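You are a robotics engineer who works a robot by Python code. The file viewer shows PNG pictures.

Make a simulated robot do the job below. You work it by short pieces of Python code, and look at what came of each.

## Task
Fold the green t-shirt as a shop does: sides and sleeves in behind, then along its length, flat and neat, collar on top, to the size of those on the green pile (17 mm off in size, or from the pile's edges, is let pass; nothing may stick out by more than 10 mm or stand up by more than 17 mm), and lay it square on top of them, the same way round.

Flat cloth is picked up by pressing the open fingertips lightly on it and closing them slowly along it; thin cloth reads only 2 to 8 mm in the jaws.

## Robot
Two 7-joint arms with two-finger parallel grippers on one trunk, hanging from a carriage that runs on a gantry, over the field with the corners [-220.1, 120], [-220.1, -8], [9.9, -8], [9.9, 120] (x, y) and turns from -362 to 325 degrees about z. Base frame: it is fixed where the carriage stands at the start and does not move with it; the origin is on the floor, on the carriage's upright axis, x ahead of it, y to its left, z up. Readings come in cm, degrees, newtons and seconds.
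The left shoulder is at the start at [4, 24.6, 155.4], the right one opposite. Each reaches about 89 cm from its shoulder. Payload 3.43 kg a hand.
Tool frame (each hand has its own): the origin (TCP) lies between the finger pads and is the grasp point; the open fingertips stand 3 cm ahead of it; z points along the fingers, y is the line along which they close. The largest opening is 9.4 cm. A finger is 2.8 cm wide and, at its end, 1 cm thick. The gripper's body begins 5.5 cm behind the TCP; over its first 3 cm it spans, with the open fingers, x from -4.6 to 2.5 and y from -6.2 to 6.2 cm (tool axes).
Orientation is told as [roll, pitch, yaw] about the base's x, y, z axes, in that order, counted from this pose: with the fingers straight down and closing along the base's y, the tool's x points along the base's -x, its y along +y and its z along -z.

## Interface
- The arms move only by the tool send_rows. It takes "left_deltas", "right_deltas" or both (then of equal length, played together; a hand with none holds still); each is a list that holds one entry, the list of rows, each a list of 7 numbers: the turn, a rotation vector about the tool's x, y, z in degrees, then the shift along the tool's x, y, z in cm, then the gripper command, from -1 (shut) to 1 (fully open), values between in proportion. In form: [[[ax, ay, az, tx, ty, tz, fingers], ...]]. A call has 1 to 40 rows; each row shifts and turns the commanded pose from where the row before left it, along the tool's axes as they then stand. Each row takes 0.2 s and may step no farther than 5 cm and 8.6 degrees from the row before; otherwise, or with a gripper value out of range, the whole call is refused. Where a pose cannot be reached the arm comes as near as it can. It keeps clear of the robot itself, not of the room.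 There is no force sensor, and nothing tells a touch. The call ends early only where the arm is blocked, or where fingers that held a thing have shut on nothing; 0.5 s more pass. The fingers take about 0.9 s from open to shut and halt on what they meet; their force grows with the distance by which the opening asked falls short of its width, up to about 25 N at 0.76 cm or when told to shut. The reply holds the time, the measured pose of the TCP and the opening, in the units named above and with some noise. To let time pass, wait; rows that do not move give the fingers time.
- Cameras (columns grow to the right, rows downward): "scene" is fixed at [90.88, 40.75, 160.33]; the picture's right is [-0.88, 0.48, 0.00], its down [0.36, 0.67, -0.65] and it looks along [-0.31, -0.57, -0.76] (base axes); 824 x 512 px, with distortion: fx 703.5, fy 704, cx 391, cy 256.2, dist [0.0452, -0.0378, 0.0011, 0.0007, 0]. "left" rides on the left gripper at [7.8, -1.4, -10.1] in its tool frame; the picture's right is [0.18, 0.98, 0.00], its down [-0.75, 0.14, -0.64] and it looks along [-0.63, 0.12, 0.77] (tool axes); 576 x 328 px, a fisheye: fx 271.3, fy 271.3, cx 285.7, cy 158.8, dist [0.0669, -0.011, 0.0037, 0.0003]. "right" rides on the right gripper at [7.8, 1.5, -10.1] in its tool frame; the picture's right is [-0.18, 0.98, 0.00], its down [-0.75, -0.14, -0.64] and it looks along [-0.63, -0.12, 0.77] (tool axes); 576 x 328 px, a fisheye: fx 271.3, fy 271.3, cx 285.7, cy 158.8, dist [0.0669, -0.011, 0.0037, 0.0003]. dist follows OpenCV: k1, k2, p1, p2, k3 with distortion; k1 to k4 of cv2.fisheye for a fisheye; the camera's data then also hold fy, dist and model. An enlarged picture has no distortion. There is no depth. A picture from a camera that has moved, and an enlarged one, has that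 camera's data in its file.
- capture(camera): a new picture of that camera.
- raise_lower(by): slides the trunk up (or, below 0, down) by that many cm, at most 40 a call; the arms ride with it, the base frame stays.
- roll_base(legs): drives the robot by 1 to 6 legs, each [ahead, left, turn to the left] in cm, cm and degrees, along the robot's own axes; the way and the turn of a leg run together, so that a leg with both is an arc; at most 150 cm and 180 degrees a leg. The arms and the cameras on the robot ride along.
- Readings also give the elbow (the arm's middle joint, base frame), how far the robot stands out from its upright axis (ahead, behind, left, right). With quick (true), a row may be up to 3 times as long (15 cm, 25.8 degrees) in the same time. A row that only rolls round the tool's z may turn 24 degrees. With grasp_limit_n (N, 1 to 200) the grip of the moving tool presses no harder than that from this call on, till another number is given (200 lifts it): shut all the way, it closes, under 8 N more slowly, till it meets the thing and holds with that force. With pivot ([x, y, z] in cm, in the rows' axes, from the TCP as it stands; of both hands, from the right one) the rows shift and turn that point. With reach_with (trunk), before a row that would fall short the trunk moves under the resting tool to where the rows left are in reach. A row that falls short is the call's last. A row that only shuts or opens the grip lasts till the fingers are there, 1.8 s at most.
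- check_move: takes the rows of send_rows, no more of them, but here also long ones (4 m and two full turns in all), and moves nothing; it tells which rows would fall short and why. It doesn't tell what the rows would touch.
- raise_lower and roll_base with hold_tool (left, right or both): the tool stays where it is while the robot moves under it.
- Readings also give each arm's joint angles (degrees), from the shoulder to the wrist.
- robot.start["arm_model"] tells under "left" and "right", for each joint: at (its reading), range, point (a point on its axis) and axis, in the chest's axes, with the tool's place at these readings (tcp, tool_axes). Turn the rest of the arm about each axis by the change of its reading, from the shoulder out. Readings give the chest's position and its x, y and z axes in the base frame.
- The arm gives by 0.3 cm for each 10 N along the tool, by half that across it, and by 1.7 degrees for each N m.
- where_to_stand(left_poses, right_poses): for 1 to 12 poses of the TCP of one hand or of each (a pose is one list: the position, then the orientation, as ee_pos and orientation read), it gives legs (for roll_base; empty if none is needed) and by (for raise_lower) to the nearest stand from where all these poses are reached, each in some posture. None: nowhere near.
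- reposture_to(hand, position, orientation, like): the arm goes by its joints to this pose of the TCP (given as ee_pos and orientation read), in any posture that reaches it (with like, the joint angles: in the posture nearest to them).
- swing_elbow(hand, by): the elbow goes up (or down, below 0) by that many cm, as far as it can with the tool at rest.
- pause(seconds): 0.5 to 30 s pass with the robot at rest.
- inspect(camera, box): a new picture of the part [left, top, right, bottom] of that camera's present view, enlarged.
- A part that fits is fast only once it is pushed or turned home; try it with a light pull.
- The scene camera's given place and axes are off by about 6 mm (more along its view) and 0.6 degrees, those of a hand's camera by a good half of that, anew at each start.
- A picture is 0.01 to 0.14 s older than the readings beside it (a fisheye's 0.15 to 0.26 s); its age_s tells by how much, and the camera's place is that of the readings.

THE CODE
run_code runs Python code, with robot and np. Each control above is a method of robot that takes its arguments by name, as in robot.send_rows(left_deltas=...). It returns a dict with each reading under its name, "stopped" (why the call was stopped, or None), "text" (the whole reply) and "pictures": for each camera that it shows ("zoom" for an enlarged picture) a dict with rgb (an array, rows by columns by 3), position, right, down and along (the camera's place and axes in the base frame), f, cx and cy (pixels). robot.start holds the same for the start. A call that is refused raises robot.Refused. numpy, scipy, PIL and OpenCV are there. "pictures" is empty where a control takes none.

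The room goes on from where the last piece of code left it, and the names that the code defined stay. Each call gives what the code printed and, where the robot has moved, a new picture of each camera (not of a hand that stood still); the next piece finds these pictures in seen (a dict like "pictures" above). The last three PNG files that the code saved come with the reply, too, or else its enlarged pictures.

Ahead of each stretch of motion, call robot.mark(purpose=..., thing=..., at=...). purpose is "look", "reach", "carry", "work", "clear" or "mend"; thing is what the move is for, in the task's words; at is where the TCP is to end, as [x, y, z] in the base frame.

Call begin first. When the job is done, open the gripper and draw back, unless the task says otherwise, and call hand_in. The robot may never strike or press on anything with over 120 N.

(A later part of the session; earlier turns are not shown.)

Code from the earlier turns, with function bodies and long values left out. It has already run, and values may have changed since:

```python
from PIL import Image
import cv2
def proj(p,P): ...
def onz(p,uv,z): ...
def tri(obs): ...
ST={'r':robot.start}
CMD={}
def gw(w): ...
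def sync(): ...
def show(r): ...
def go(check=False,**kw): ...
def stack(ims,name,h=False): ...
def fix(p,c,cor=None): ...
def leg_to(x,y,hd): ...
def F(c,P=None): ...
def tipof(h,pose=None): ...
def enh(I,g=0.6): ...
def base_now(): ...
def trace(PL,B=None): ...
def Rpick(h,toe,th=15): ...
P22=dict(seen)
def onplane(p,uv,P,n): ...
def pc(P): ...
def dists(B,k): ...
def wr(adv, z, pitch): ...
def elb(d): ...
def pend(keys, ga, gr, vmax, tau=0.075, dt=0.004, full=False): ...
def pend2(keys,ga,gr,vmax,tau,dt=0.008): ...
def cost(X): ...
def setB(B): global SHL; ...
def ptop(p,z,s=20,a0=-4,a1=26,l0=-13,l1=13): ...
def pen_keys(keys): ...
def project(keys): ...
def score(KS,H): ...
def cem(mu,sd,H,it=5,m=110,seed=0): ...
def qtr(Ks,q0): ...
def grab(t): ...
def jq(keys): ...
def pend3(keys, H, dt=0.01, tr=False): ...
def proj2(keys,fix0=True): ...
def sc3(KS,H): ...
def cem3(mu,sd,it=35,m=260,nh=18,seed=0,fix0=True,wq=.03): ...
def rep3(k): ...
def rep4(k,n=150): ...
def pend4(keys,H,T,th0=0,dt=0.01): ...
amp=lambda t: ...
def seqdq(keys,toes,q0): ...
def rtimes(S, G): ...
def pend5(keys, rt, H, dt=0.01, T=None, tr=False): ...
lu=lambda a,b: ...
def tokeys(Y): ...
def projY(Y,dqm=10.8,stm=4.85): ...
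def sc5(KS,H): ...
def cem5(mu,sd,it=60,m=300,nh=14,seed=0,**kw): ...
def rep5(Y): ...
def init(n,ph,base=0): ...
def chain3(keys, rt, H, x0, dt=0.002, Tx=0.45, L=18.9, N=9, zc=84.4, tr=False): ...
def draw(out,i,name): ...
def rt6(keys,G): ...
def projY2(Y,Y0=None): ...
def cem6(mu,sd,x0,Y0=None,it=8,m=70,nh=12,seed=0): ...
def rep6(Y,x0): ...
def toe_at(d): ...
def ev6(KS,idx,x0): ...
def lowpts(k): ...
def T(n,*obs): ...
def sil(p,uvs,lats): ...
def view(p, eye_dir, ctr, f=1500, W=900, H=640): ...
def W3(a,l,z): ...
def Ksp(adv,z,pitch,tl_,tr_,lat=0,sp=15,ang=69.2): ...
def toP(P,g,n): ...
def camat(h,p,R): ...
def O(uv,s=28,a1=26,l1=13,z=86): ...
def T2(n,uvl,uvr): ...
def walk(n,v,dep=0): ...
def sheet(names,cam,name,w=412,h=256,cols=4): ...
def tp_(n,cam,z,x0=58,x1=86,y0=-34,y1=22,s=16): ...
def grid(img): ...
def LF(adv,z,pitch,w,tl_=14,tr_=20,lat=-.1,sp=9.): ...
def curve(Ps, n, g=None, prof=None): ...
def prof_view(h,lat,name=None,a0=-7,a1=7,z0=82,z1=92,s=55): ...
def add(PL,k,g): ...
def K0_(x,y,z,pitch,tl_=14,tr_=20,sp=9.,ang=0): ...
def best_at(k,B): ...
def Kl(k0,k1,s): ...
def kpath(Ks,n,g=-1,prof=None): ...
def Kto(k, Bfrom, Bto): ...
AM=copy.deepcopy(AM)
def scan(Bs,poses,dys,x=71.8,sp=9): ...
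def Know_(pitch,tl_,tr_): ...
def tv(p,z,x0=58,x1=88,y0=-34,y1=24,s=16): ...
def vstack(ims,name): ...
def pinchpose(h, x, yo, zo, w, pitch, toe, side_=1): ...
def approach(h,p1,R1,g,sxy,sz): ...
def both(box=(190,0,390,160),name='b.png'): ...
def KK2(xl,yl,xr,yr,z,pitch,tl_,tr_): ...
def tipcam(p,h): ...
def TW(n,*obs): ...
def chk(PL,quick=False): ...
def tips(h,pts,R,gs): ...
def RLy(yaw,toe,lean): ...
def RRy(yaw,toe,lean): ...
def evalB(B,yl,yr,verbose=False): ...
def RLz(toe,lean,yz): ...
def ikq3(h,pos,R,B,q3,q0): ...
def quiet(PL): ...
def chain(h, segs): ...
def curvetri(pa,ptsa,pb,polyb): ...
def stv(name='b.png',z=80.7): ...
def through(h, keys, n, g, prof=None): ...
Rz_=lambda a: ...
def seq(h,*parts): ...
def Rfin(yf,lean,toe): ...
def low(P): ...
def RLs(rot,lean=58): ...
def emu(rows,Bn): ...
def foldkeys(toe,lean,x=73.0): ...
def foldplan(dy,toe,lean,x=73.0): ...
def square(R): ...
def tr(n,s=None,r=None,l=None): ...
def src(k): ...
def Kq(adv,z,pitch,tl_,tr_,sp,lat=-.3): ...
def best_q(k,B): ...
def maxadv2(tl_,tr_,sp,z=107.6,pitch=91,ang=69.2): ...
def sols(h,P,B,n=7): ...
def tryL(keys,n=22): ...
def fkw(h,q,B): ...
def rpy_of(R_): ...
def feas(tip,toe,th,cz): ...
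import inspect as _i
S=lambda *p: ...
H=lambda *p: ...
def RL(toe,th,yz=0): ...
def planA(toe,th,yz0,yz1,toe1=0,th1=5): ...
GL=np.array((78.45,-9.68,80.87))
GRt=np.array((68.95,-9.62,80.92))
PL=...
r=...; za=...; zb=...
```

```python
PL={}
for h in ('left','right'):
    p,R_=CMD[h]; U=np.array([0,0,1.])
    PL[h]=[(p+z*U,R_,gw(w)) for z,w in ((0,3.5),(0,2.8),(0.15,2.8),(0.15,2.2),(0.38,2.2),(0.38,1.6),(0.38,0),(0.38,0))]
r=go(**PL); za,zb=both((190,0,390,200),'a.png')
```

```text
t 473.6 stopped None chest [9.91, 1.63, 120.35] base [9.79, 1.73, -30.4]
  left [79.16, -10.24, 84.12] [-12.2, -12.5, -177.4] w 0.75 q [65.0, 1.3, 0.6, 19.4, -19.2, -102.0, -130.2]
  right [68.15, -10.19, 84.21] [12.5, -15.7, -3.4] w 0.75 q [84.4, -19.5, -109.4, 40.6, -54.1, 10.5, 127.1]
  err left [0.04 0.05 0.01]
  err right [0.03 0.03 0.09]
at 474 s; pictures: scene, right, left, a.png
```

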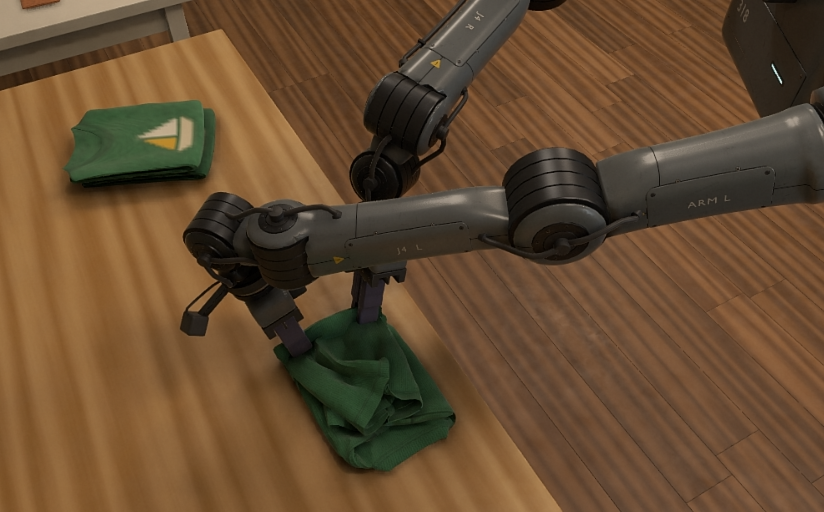

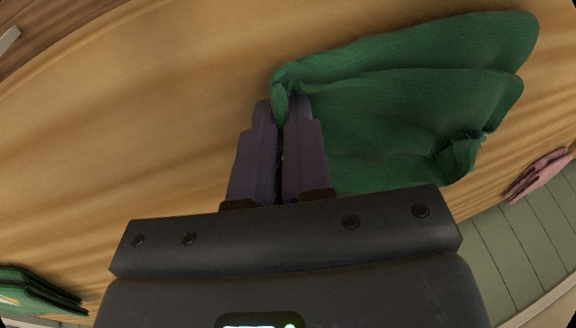

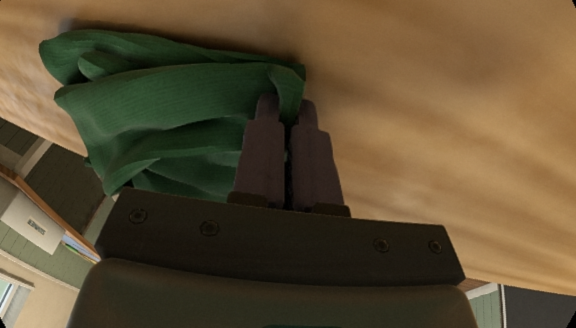

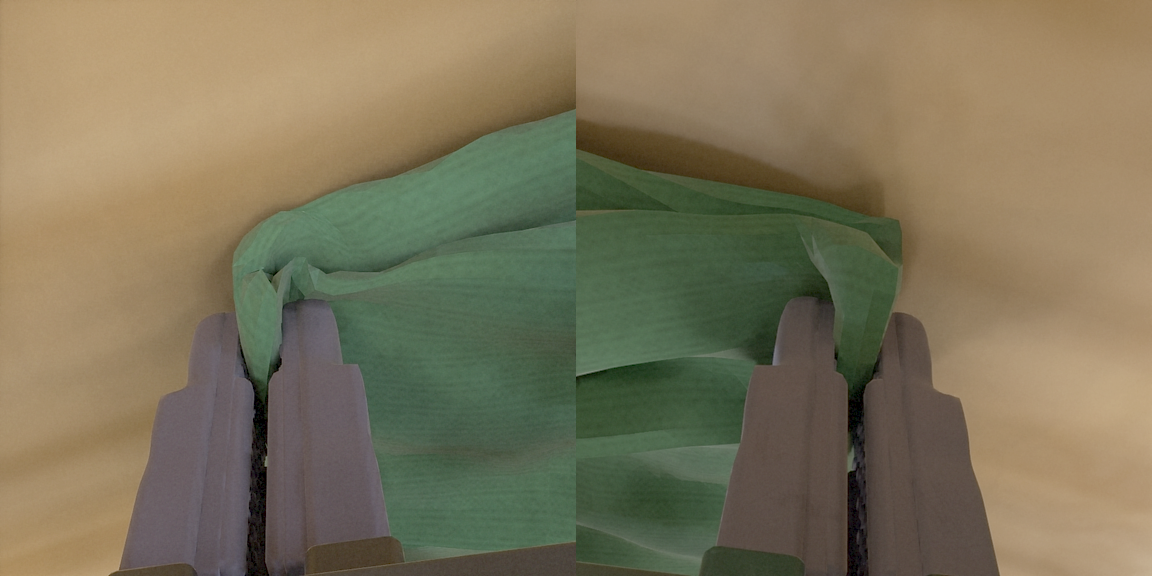

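```python
robot.mark(purpose='carry',thing='green t-shirt',at=[79.1,-10.2,108.6])
r=robot.raise_lower(by=24.5); show(r); sync()
zs3=fix(robot.inspect(camera='scene',box=[230,170,460,400])['pictures']['zoom'],'scene'); enh(Image.fromarray(zs3['rgb']),0.45).resize((1236,767),Image.BICUBIC).save('b.png')
za,zb=both((200,0,370,170),'a.png')
```

```text
t 477.0 stopped None chest [9.87, 1.63, 144.86] base [9.79, 1.73, -30.4]
  left [79.07, -10.29, 108.51] [-12.2, -12.6, -177.4] w 0.75 q [65.0, 1.2, 0.5, 19.1, -18.9, -101.8, -130.5]
  right [68.06, -10.23, 108.61] [12.4, -15.6, -3.4] w 0.72 q [84.7, -19.5, -110.6, 41.0, -53.4, 11.2, 128.1]
at 477 s; pictures: scene, right, left, b.png, a.png
```

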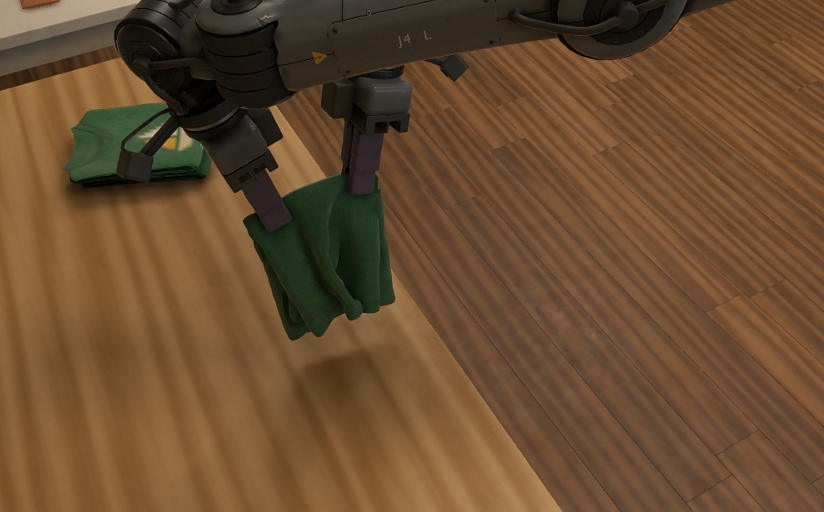

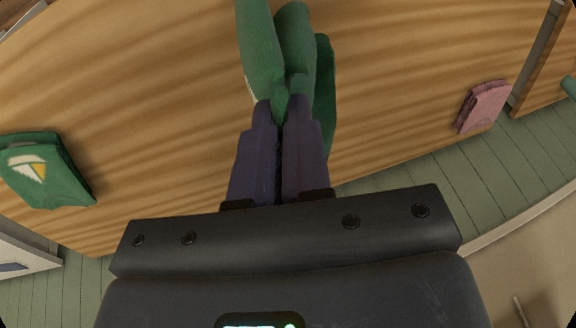

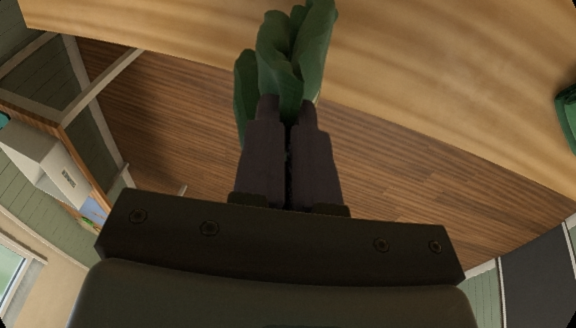

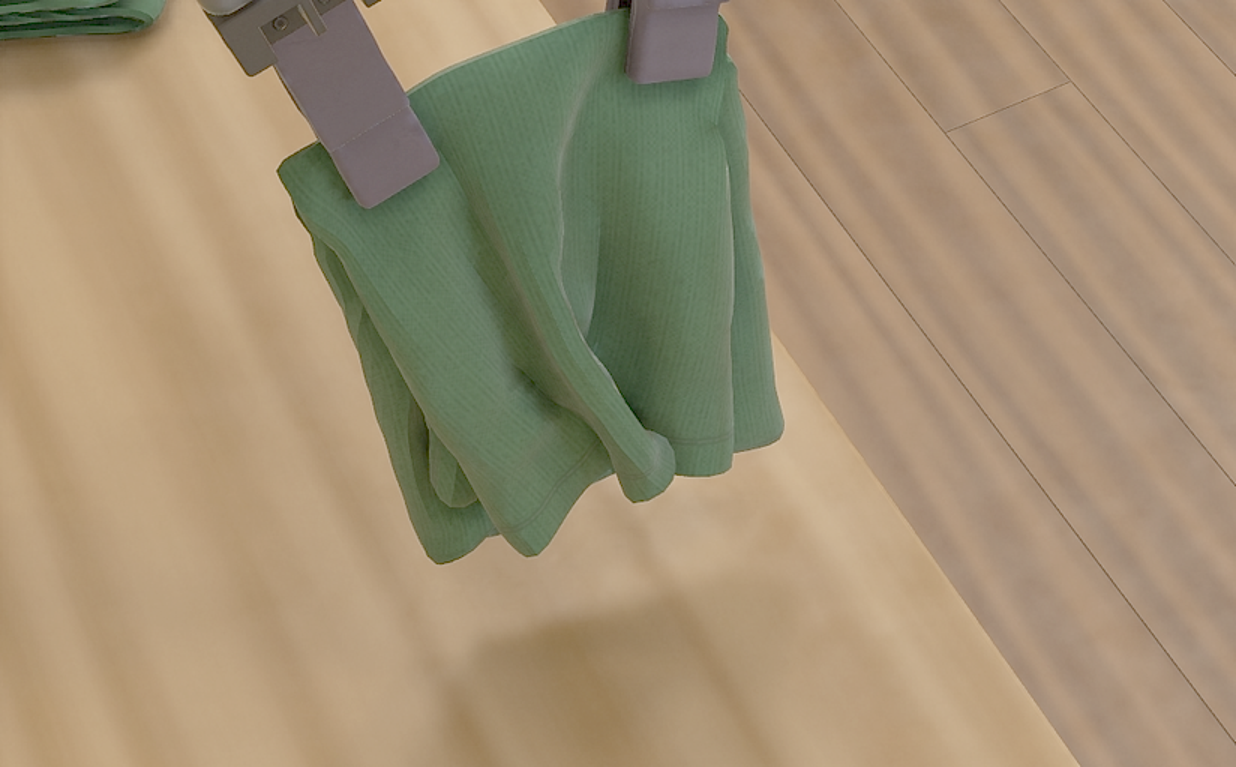

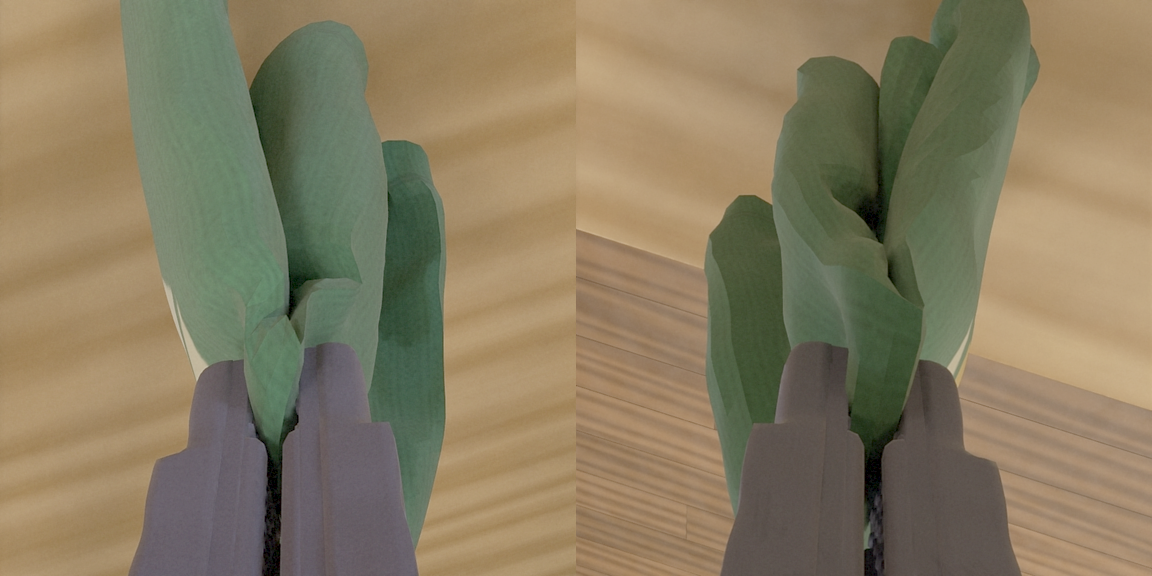

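```python
nY=np.array([0,1.,0])
def onY(p,pts,y): return onplane(p,pts,[73,y,100],nY).round(1).tolist()
print('collar corners',onY(zs3,[S(440,563),S(782,440),S(280,168),S(727,20)],-10.6))
print('hem corners',onY(zs3,[S(533,556),S(732,470)],-8.3),'pleat',onY(zs3,[S(640,502)],-6.5))
print('pleat',tri([(zs3,S(650,490)),(zb,(745-576,198))]),tri([(zs3,S(650,490)),(za,(405,143))]))
print('hem far',tri([(zs3,S(533,556)),(zb,(825-576,58))]),'hem near',tri([(zs3,S(732,470)),(za,(330,22))]))
def front(p,y,x0=60,x1=88,z0=80,z1=112,s=22):
    xs=x1-np.arange(int((x1-x0)*s))/s; zs_=z1-np.arange(int((z1-z0)*s))/s
    XX,ZZ=np.meshgrid(xs,zs_); W=np.stack([XX,np.full_like(XX,y),ZZ],-1).reshape(-1,3)
    uv=proj(p,W).reshape(XX.shape+(2,)).astype(np.float32)
    im=cv2.remap(p['rgb'],uv[...,0],uv[...,1],cv2.INTER_CUBIC)
    im=np.array(enh(Image.fromarray(im),.5))
    for x in range(x0,x1+1,2): cv2.line(im,(int((x1-x)*s),0),(int((x1-x)*s),im.shape[0]),(200,200,200),1); cv2.putText(im,str(x),(int((x1-x)*s)+2,12),0,.4,(255,255,0),1)
    for z in range(z0,z1+1,2): cv2.line(im,(0,int((z1-z)*s)),(im.shape[1],int((z1-z)*s)),(200,200,200),1); cv2.putText(im,str(z),(2,int((z1-z)*s)-2),0,.4,(255,255,0),1)
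    return Image.fromarray(im)
print('proj' in globals())
stack([front(fix(P22['scene'],'scene'),-2),front(zs3,-9)],'a.png',True)
```

```text
collar corners [[79.2, -10.6, 82.3], [63.6, -10.6, 80.3], [81.7, -10.6, 106.7], [65.7, -10.6, 105.7]]
hem corners [[76.1, -8.3, 83.5], [67.2, -8.3, 83.3]] pleat [[72.1, -6.5, 86.7]]
pleat (array([73.24, -3.19, 92.15]), [0.22, 0.22]) (array([72.88, -3.02, 92.26]), [0.27, 0.27])
hem far (array([77.31, -4.61, 89.27]), [0.05, 0.05]) hem near (array([69.36, -4.2 , 89.84]), [0.08, 0.08])
True
at 477 s; pictures: a.png
```

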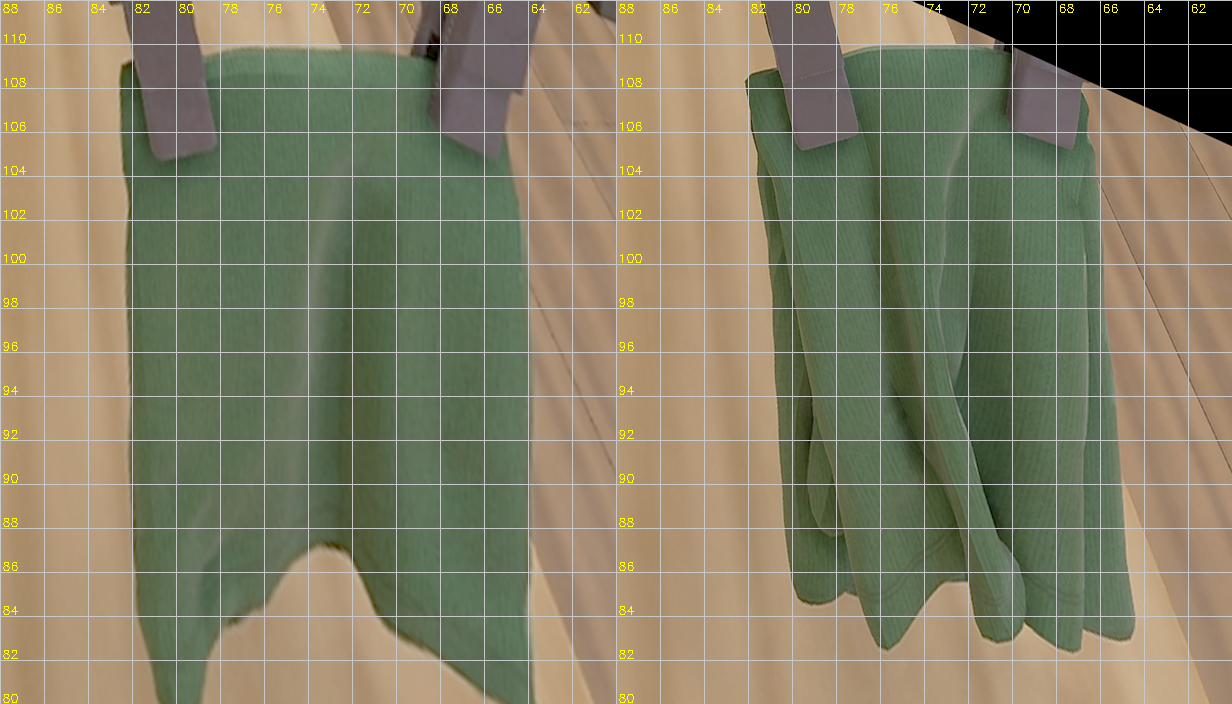

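```python
print(AM['left']['range'])
robot.mark(purpose='mend',thing='green t-shirt (lay back to spread its pleated hem)',at=[79.1,-15.0,84.3])
def basey(dy):
    B=base_now(); r=robot.roll_base(legs=[leg_to(9.88,B[1]+dy,-30.5)]); ST['r']=r; sync(); print('base',r['stopped'],base_now(),tipof('left').round(1),tipof('right').round(1)); return r
def trunk(dz):
    r=robot.raise_lower(by=dz); ST['r']=r; sync(); print('trunk',r['stopped'],base_now(),tipof('left').round(1),tipof('right').round(1)); return r
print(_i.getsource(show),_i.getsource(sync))
r=basey(14.5)
if not r['stopped']: r=trunk(-7.5)
if not r['stopped']: r=basey(-7)
zs3=fix(robot.inspect(camera='scene',box=[250,230,500,480])['pictures']['zoom'],'scene'); enh(Image.fromarray(zs3['rgb']),0.45).resize((1236,767),Image.BICUBIC).save('b.png')
za,zb=both((170,0,410,200),'a.png')
```

```text
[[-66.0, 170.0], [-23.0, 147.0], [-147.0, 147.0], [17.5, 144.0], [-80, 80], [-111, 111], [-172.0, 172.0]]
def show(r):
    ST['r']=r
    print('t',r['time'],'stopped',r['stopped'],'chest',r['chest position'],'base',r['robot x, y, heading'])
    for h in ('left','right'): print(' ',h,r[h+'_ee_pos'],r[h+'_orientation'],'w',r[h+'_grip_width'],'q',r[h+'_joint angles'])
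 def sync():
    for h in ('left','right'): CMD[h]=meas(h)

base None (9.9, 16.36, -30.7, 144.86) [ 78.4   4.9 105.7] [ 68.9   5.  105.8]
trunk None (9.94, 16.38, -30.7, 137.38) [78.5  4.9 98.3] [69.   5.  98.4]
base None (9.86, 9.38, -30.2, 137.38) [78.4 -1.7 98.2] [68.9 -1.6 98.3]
at 485 s; pictures: scene, right, left, b.png, a.png
```

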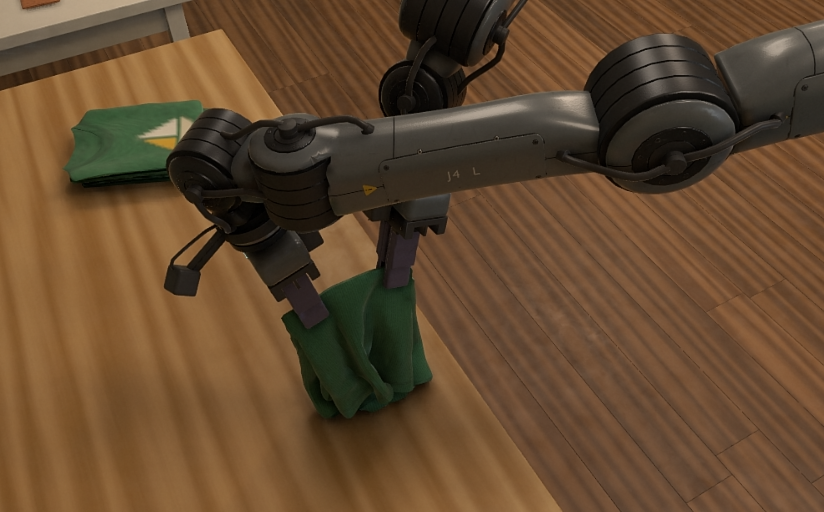

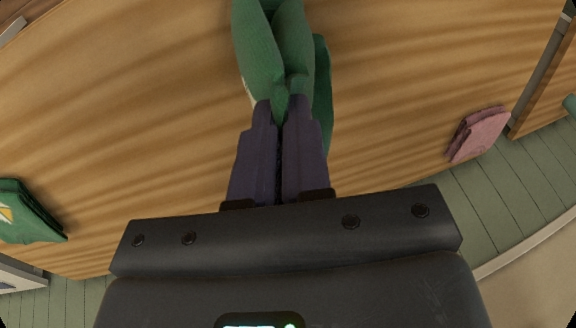

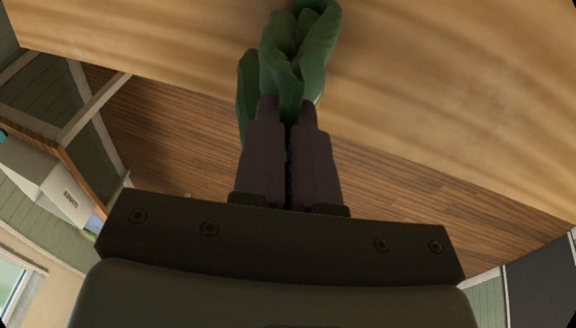

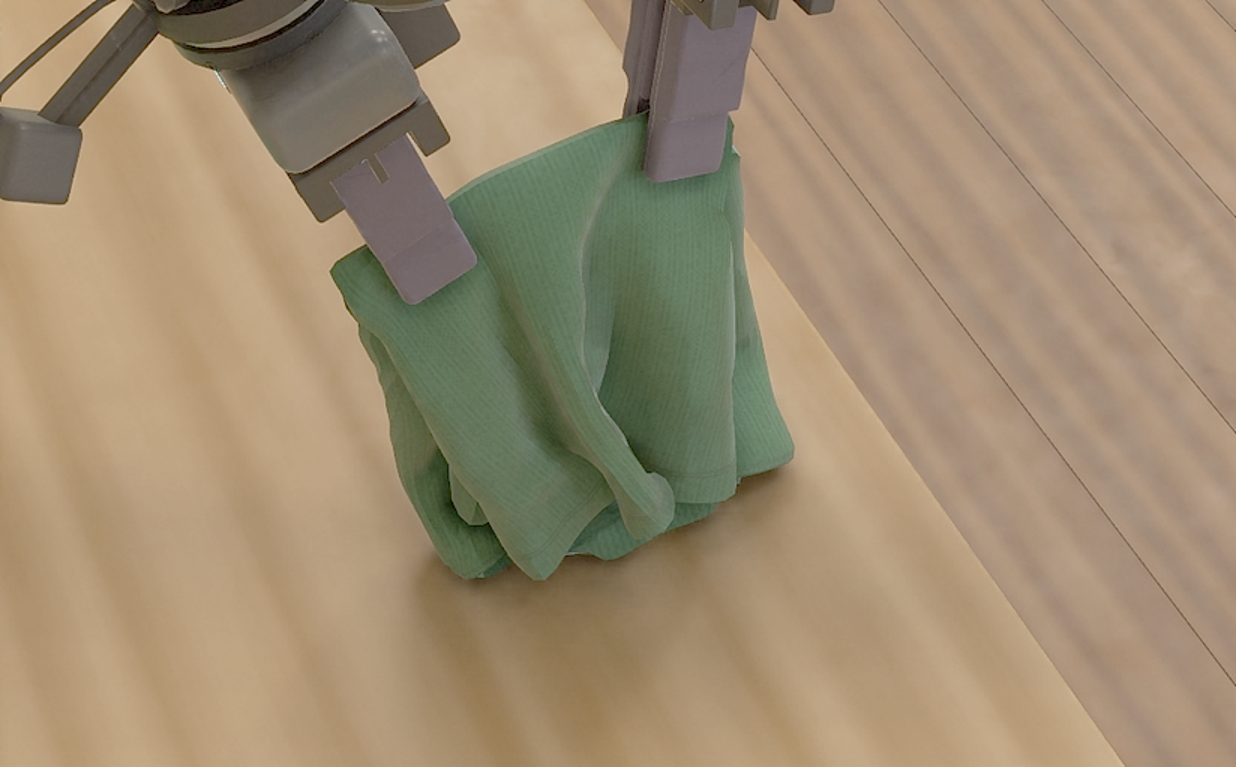

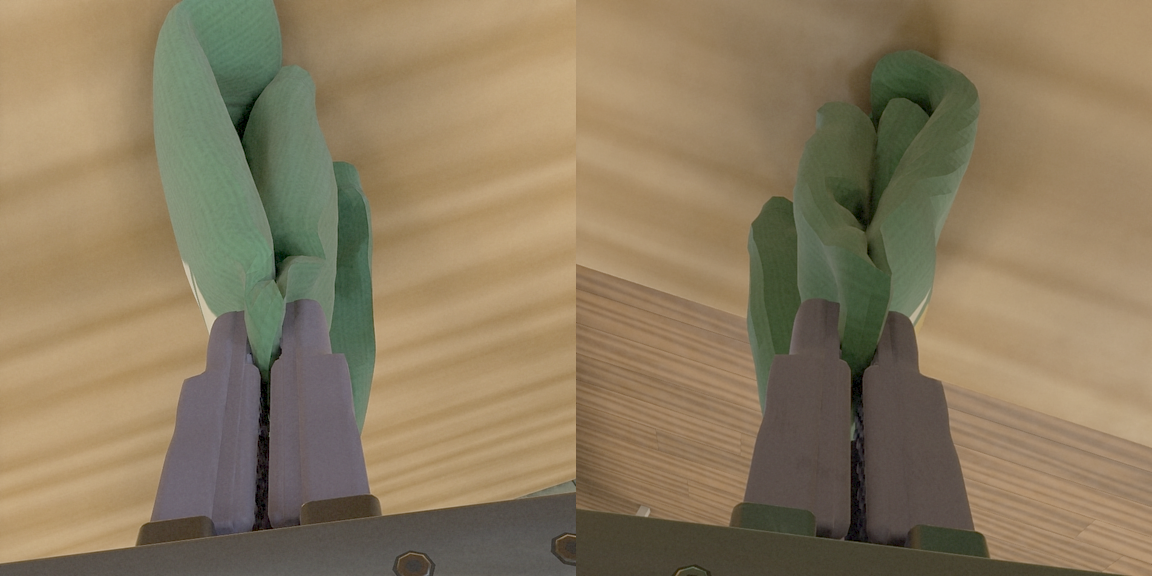

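```python
r=trunk(-6.5)
if not r['stopped']: r=basey(-7)
if not r['stopped']: r=trunk(-5.5)
zs3=fix(robot.inspect(camera='scene',box=[240,230,490,480])['pictures']['zoom'],'scene'); enh(Image.fromarray(zs3['rgb']),0.45).resize((1236,767),Image.BICUBIC).save('b.png')
za,zb=both((170,0,410,200),'a.png')
```

```text
trunk None (9.91, 9.37, -30.2, 130.9) [78.5 -1.7 91.8] [69.  -1.7 91.9]
base None (9.78, 2.22, -30.7, 130.89) [78.3 -9.4 91.7] [68.8 -9.2 91.8]
trunk None (9.81, 2.23, -30.7, 125.45) [78.3 -9.4 86.3] [68.8 -9.2 86.4]
at 490 s; pictures: scene, right, left, b.png, a.png
```

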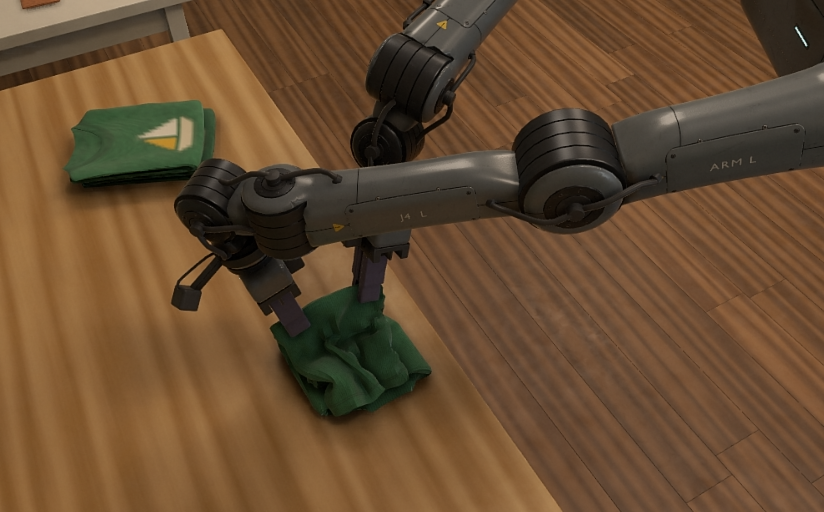

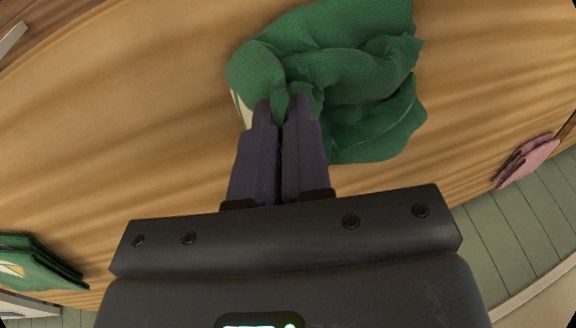

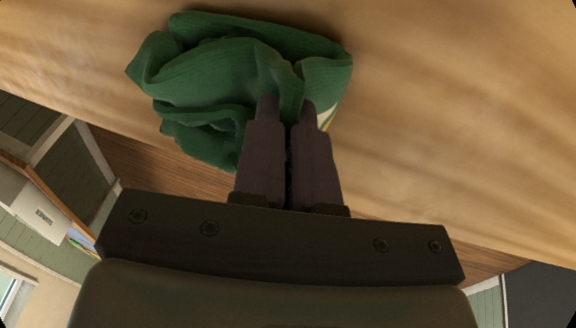

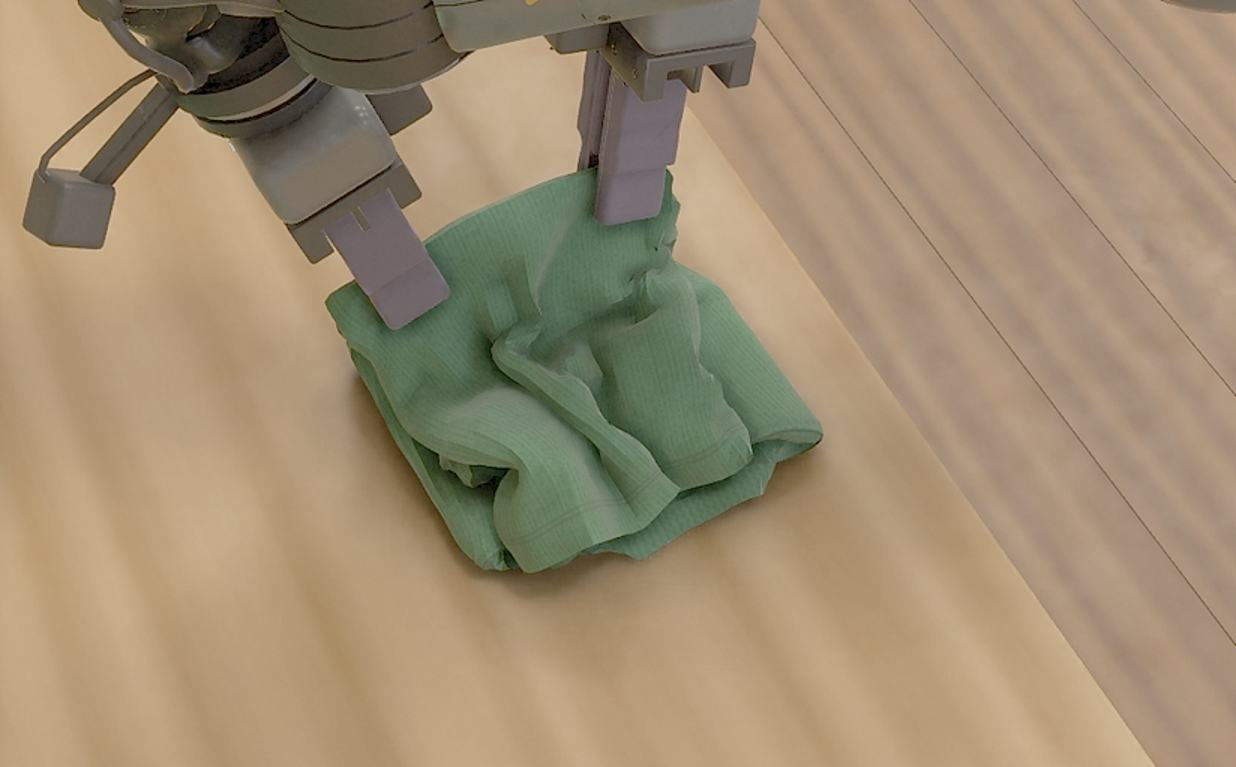

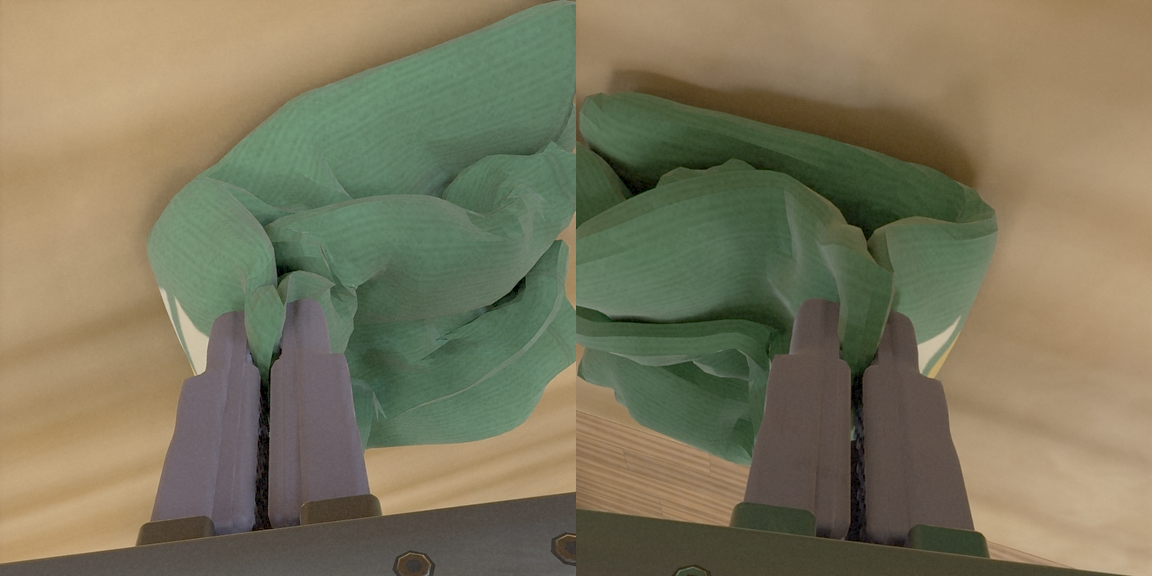

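```python
r=basey(-7.2)
if not r['stopped']: r=trunk(-4.0)
if not r['stopped']: r=basey(-2.8)
zs3=fix(robot.inspect(camera='scene',box=[220,220,470,470])['pictures']['zoom'],'scene'); enh(Image.fromarray(zs3['rgb']),0.45).resize((1236,767),Image.BICUBIC).save('b.png')
za,zb=both((170,0,410,200),'a.png')
```

```text
base None (9.81, -5.08, -30.5, 125.45) [ 78.3 -16.7  86.2] [ 68.8 -16.6  86.4]
trunk None (9.82, -5.06, -30.5, 121.53) [ 78.3 -16.7  82.3] [ 68.8 -16.6  82.4]
base None (9.86, -7.85, -30.6, 121.52) [ 78.3 -19.5  82.2] [ 68.8 -19.4  82.4]
at 494 s; pictures: scene, right, left, b.png, a.png
```

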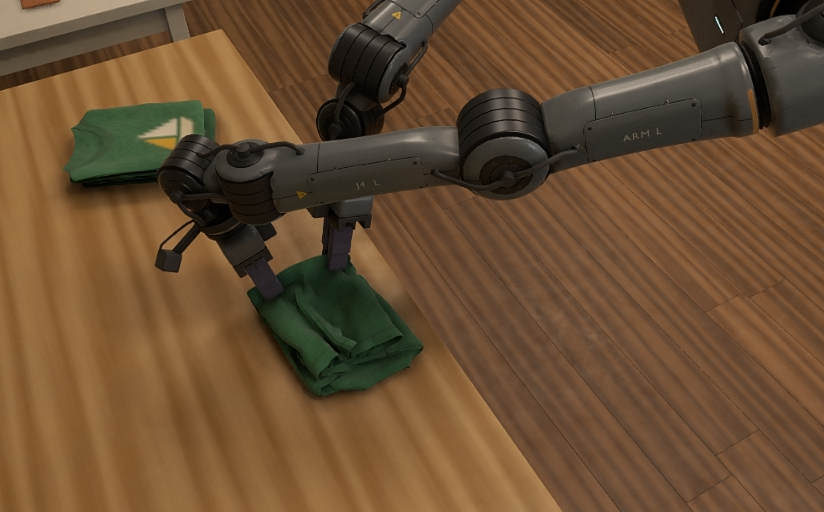

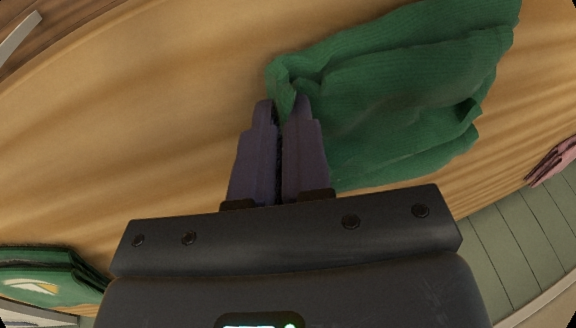

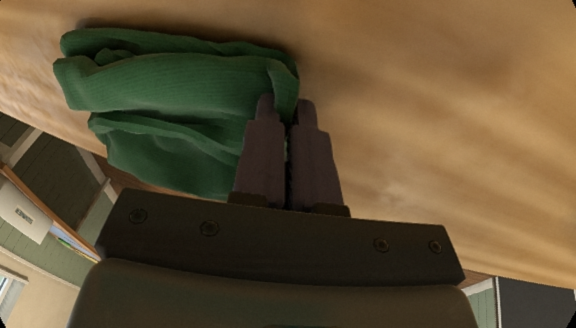

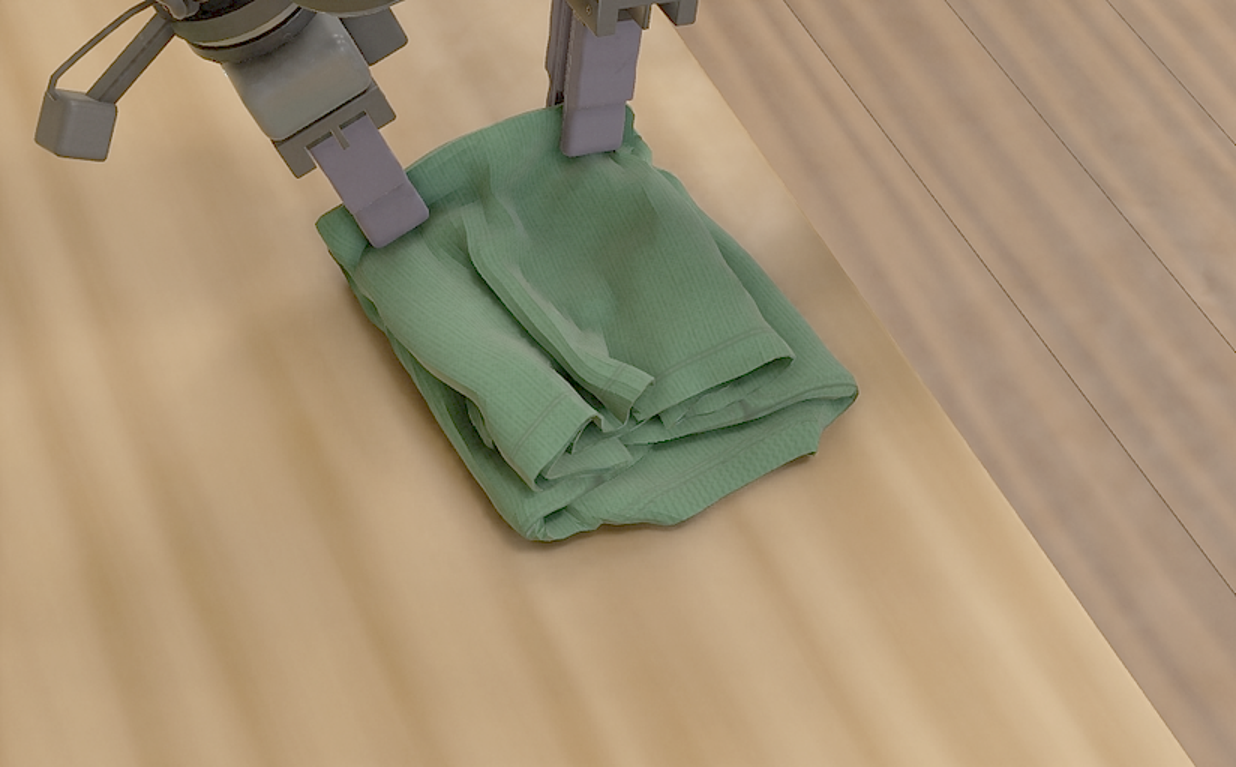

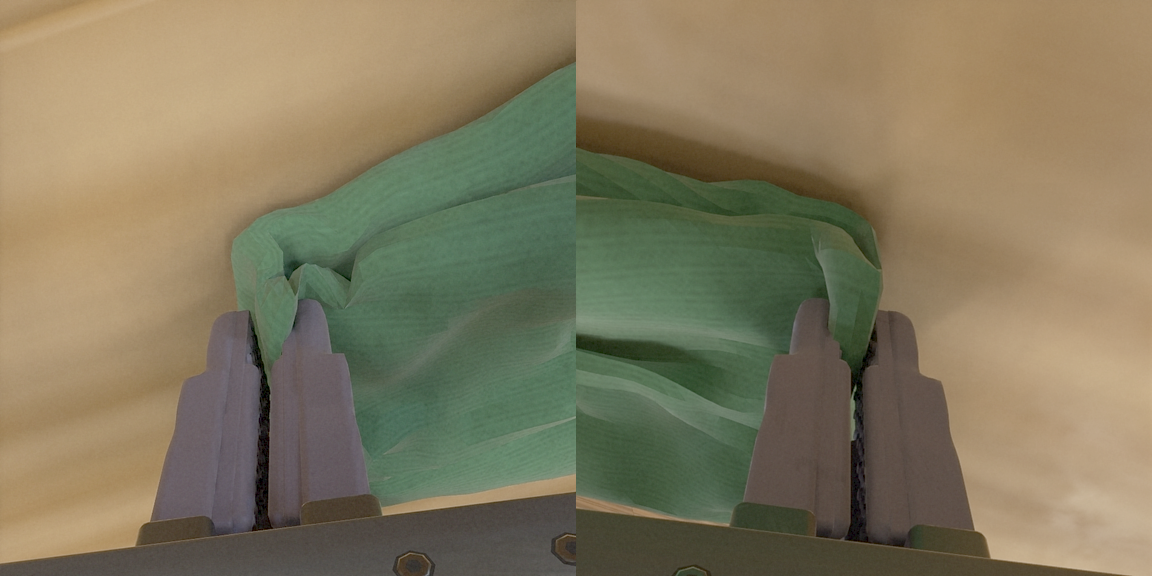

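```python
PL={}
for h in ('left','right'):
    p,R_=CMD[h]; U=np.array([0,0,1.])
    PL[h]=[(p+z*U,R_,gw(w)) for z,w in ((0.1,1.8),(0.5,3.0),(1.0,4.0),(1.6,4.3))]
if chk(PL):
    r=go(**PL); r=trunk(7.5)
    zs3=fix(robot.inspect(camera='scene',box=[240,255,440,410])['pictures']['zoom'],'scene'); enh(Image.fromarray(zs3['rgb']),0.45).resize((1236,767),Image.BICUBIC).save('b.png')
    pl=fix(robot.capture(camera='left')['pictures']['left'],'left'); pr_=fix(robot.capture(camera='right')['pictures']['right'],'right')
    stack([tv(zs3,83,60,86,-26,6,22),tv(pr_,81.5,60,86,-26,6,22)],'a.png',True)
```

```text
every row is in reach {'left': (0.6, 0.0), 'right': (0.6, 0.0)}
t 495.1 stopped None chest [9.87, -7.75, 121.52] base [9.6, -7.8, -30.6]
  left [79.0, -20.04, 86.71] [-12.1, -12.5, -177.6] w 4.32 q [63.4, 0.9, 2.1, 24.5, -20.0, -105.8, -129.6]
  right [68.08, -19.91, 86.8] [12.4, -15.6, -3.7] w 4.29 q [86.1, -18.8, -108.8, 42.3, -55.1, 10.8, 128.1]
  err left [0.06 0.09 0.02]
  err right [ 0.06  0.1  -0.01]
trunk None (9.82, -7.74, -30.6, 129.08) [ 78.2 -19.4  91.2] [ 68.7 -19.3  91.4]
at 497 s; pictures: scene, right, left, b.png, a.png
```

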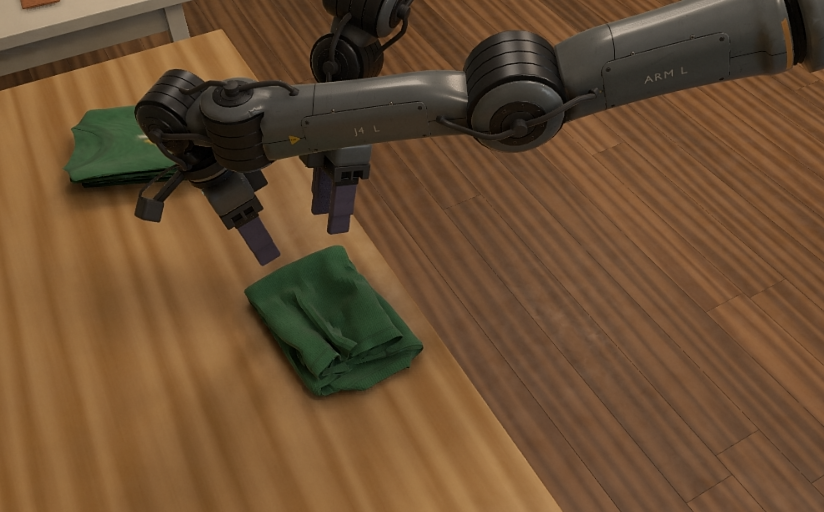

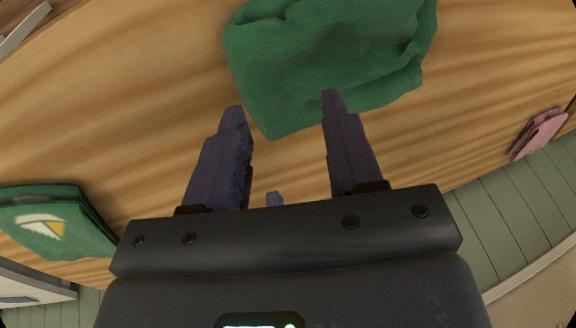

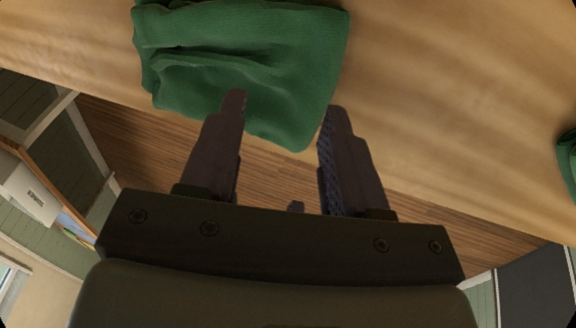

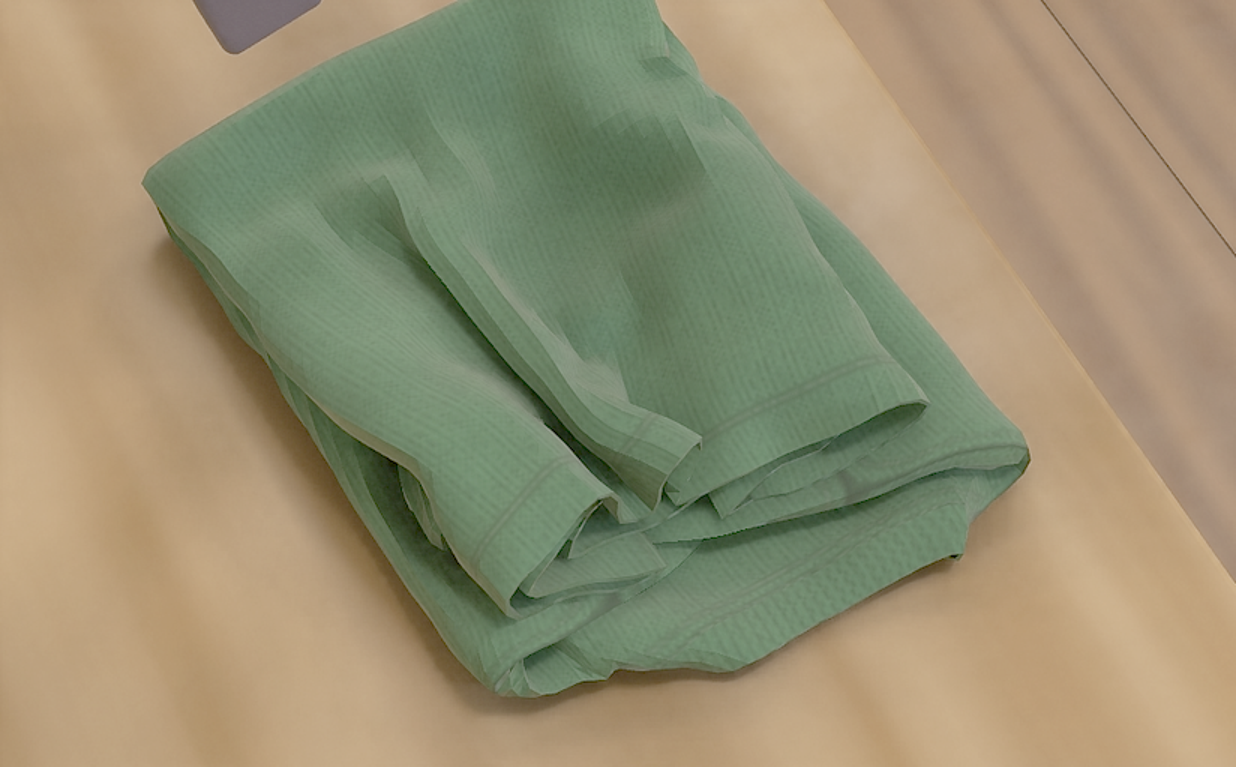

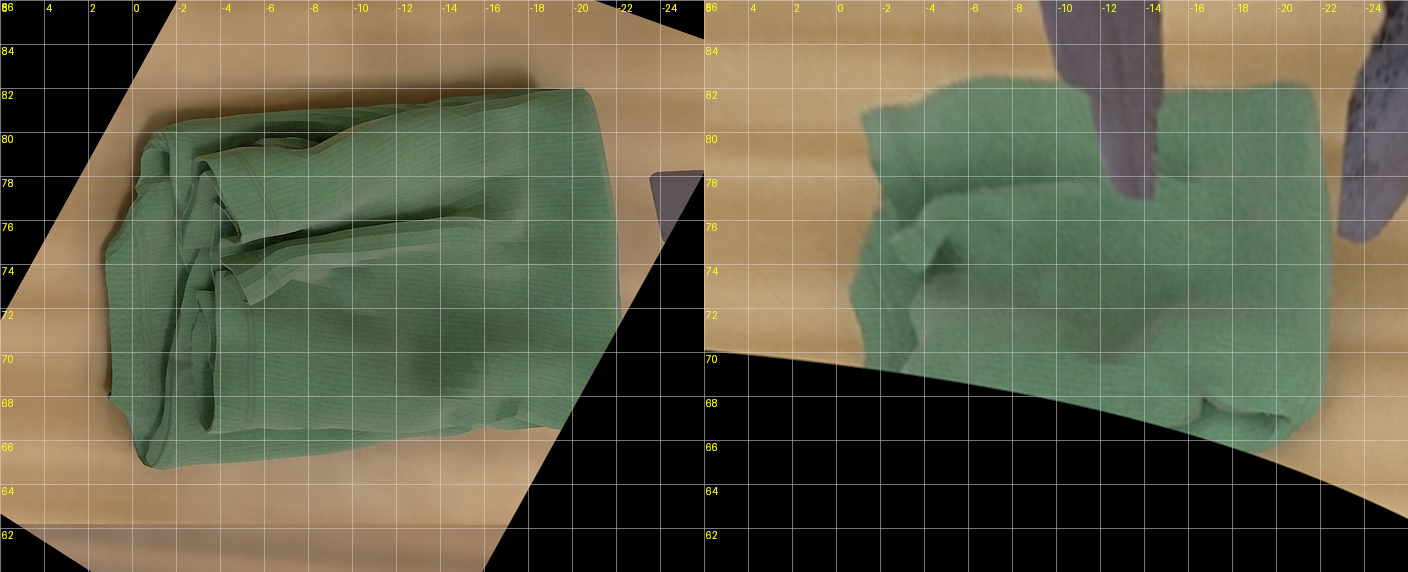

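```python
robot.mark(purpose='mend',thing='green t-shirt (spread the hem: far corner)',at=[77.6,-5.6,86.0])
ok=False
for mids in ([((78.3,-16.5,90.8),RL(6,5,25)),((78.0,-10.5,90.0),RL(1,0,68))],[((78.5,-17,90.3),RL(4,3,20)),((78.3,-11,89.8),RL(-2,-2,65))]):
    rows=through('left',mids+[((77.6,-5.6,88.6),RL(0,0,98))],20,gw(5.0))
    t=quiet({'left':rows}); print(t)
    if 'every row' in t: ok=True; break
if ok and chk({'left':rows}):
    go(left=rows)
    zl=fix(robot.inspect(camera='left',box=[170,0,450,200])['pictures']['zoom'],'left'); enh(Image.fromarray(zl['rgb']),.45).resize((1152,1152),Image.BICUBIC).save('c.png')
```

```text
every row is in reach
every row is in reach {'left': (0.9, 6.3)}
t 501.2 stopped None chest [9.85, -7.75, 129.09] base [9.6, -7.8, -30.6]
  left [77.69, -5.67, 91.68] [0.0, -0.1, -82.1] w 4.92 q [29.1, 7.3, 8.1, 80.1, 7.1, -110.1, -68.8]
  right [67.98, -19.94, 94.28] [12.4, -15.6, -3.7] w 4.29 q [86.1, -18.6, -108.9, 42.7, -55.0, 10.6, 128.3]
  err left [ 0.09 -0.07  0.08]
at 501 s; pictures: scene, left, c.png
```

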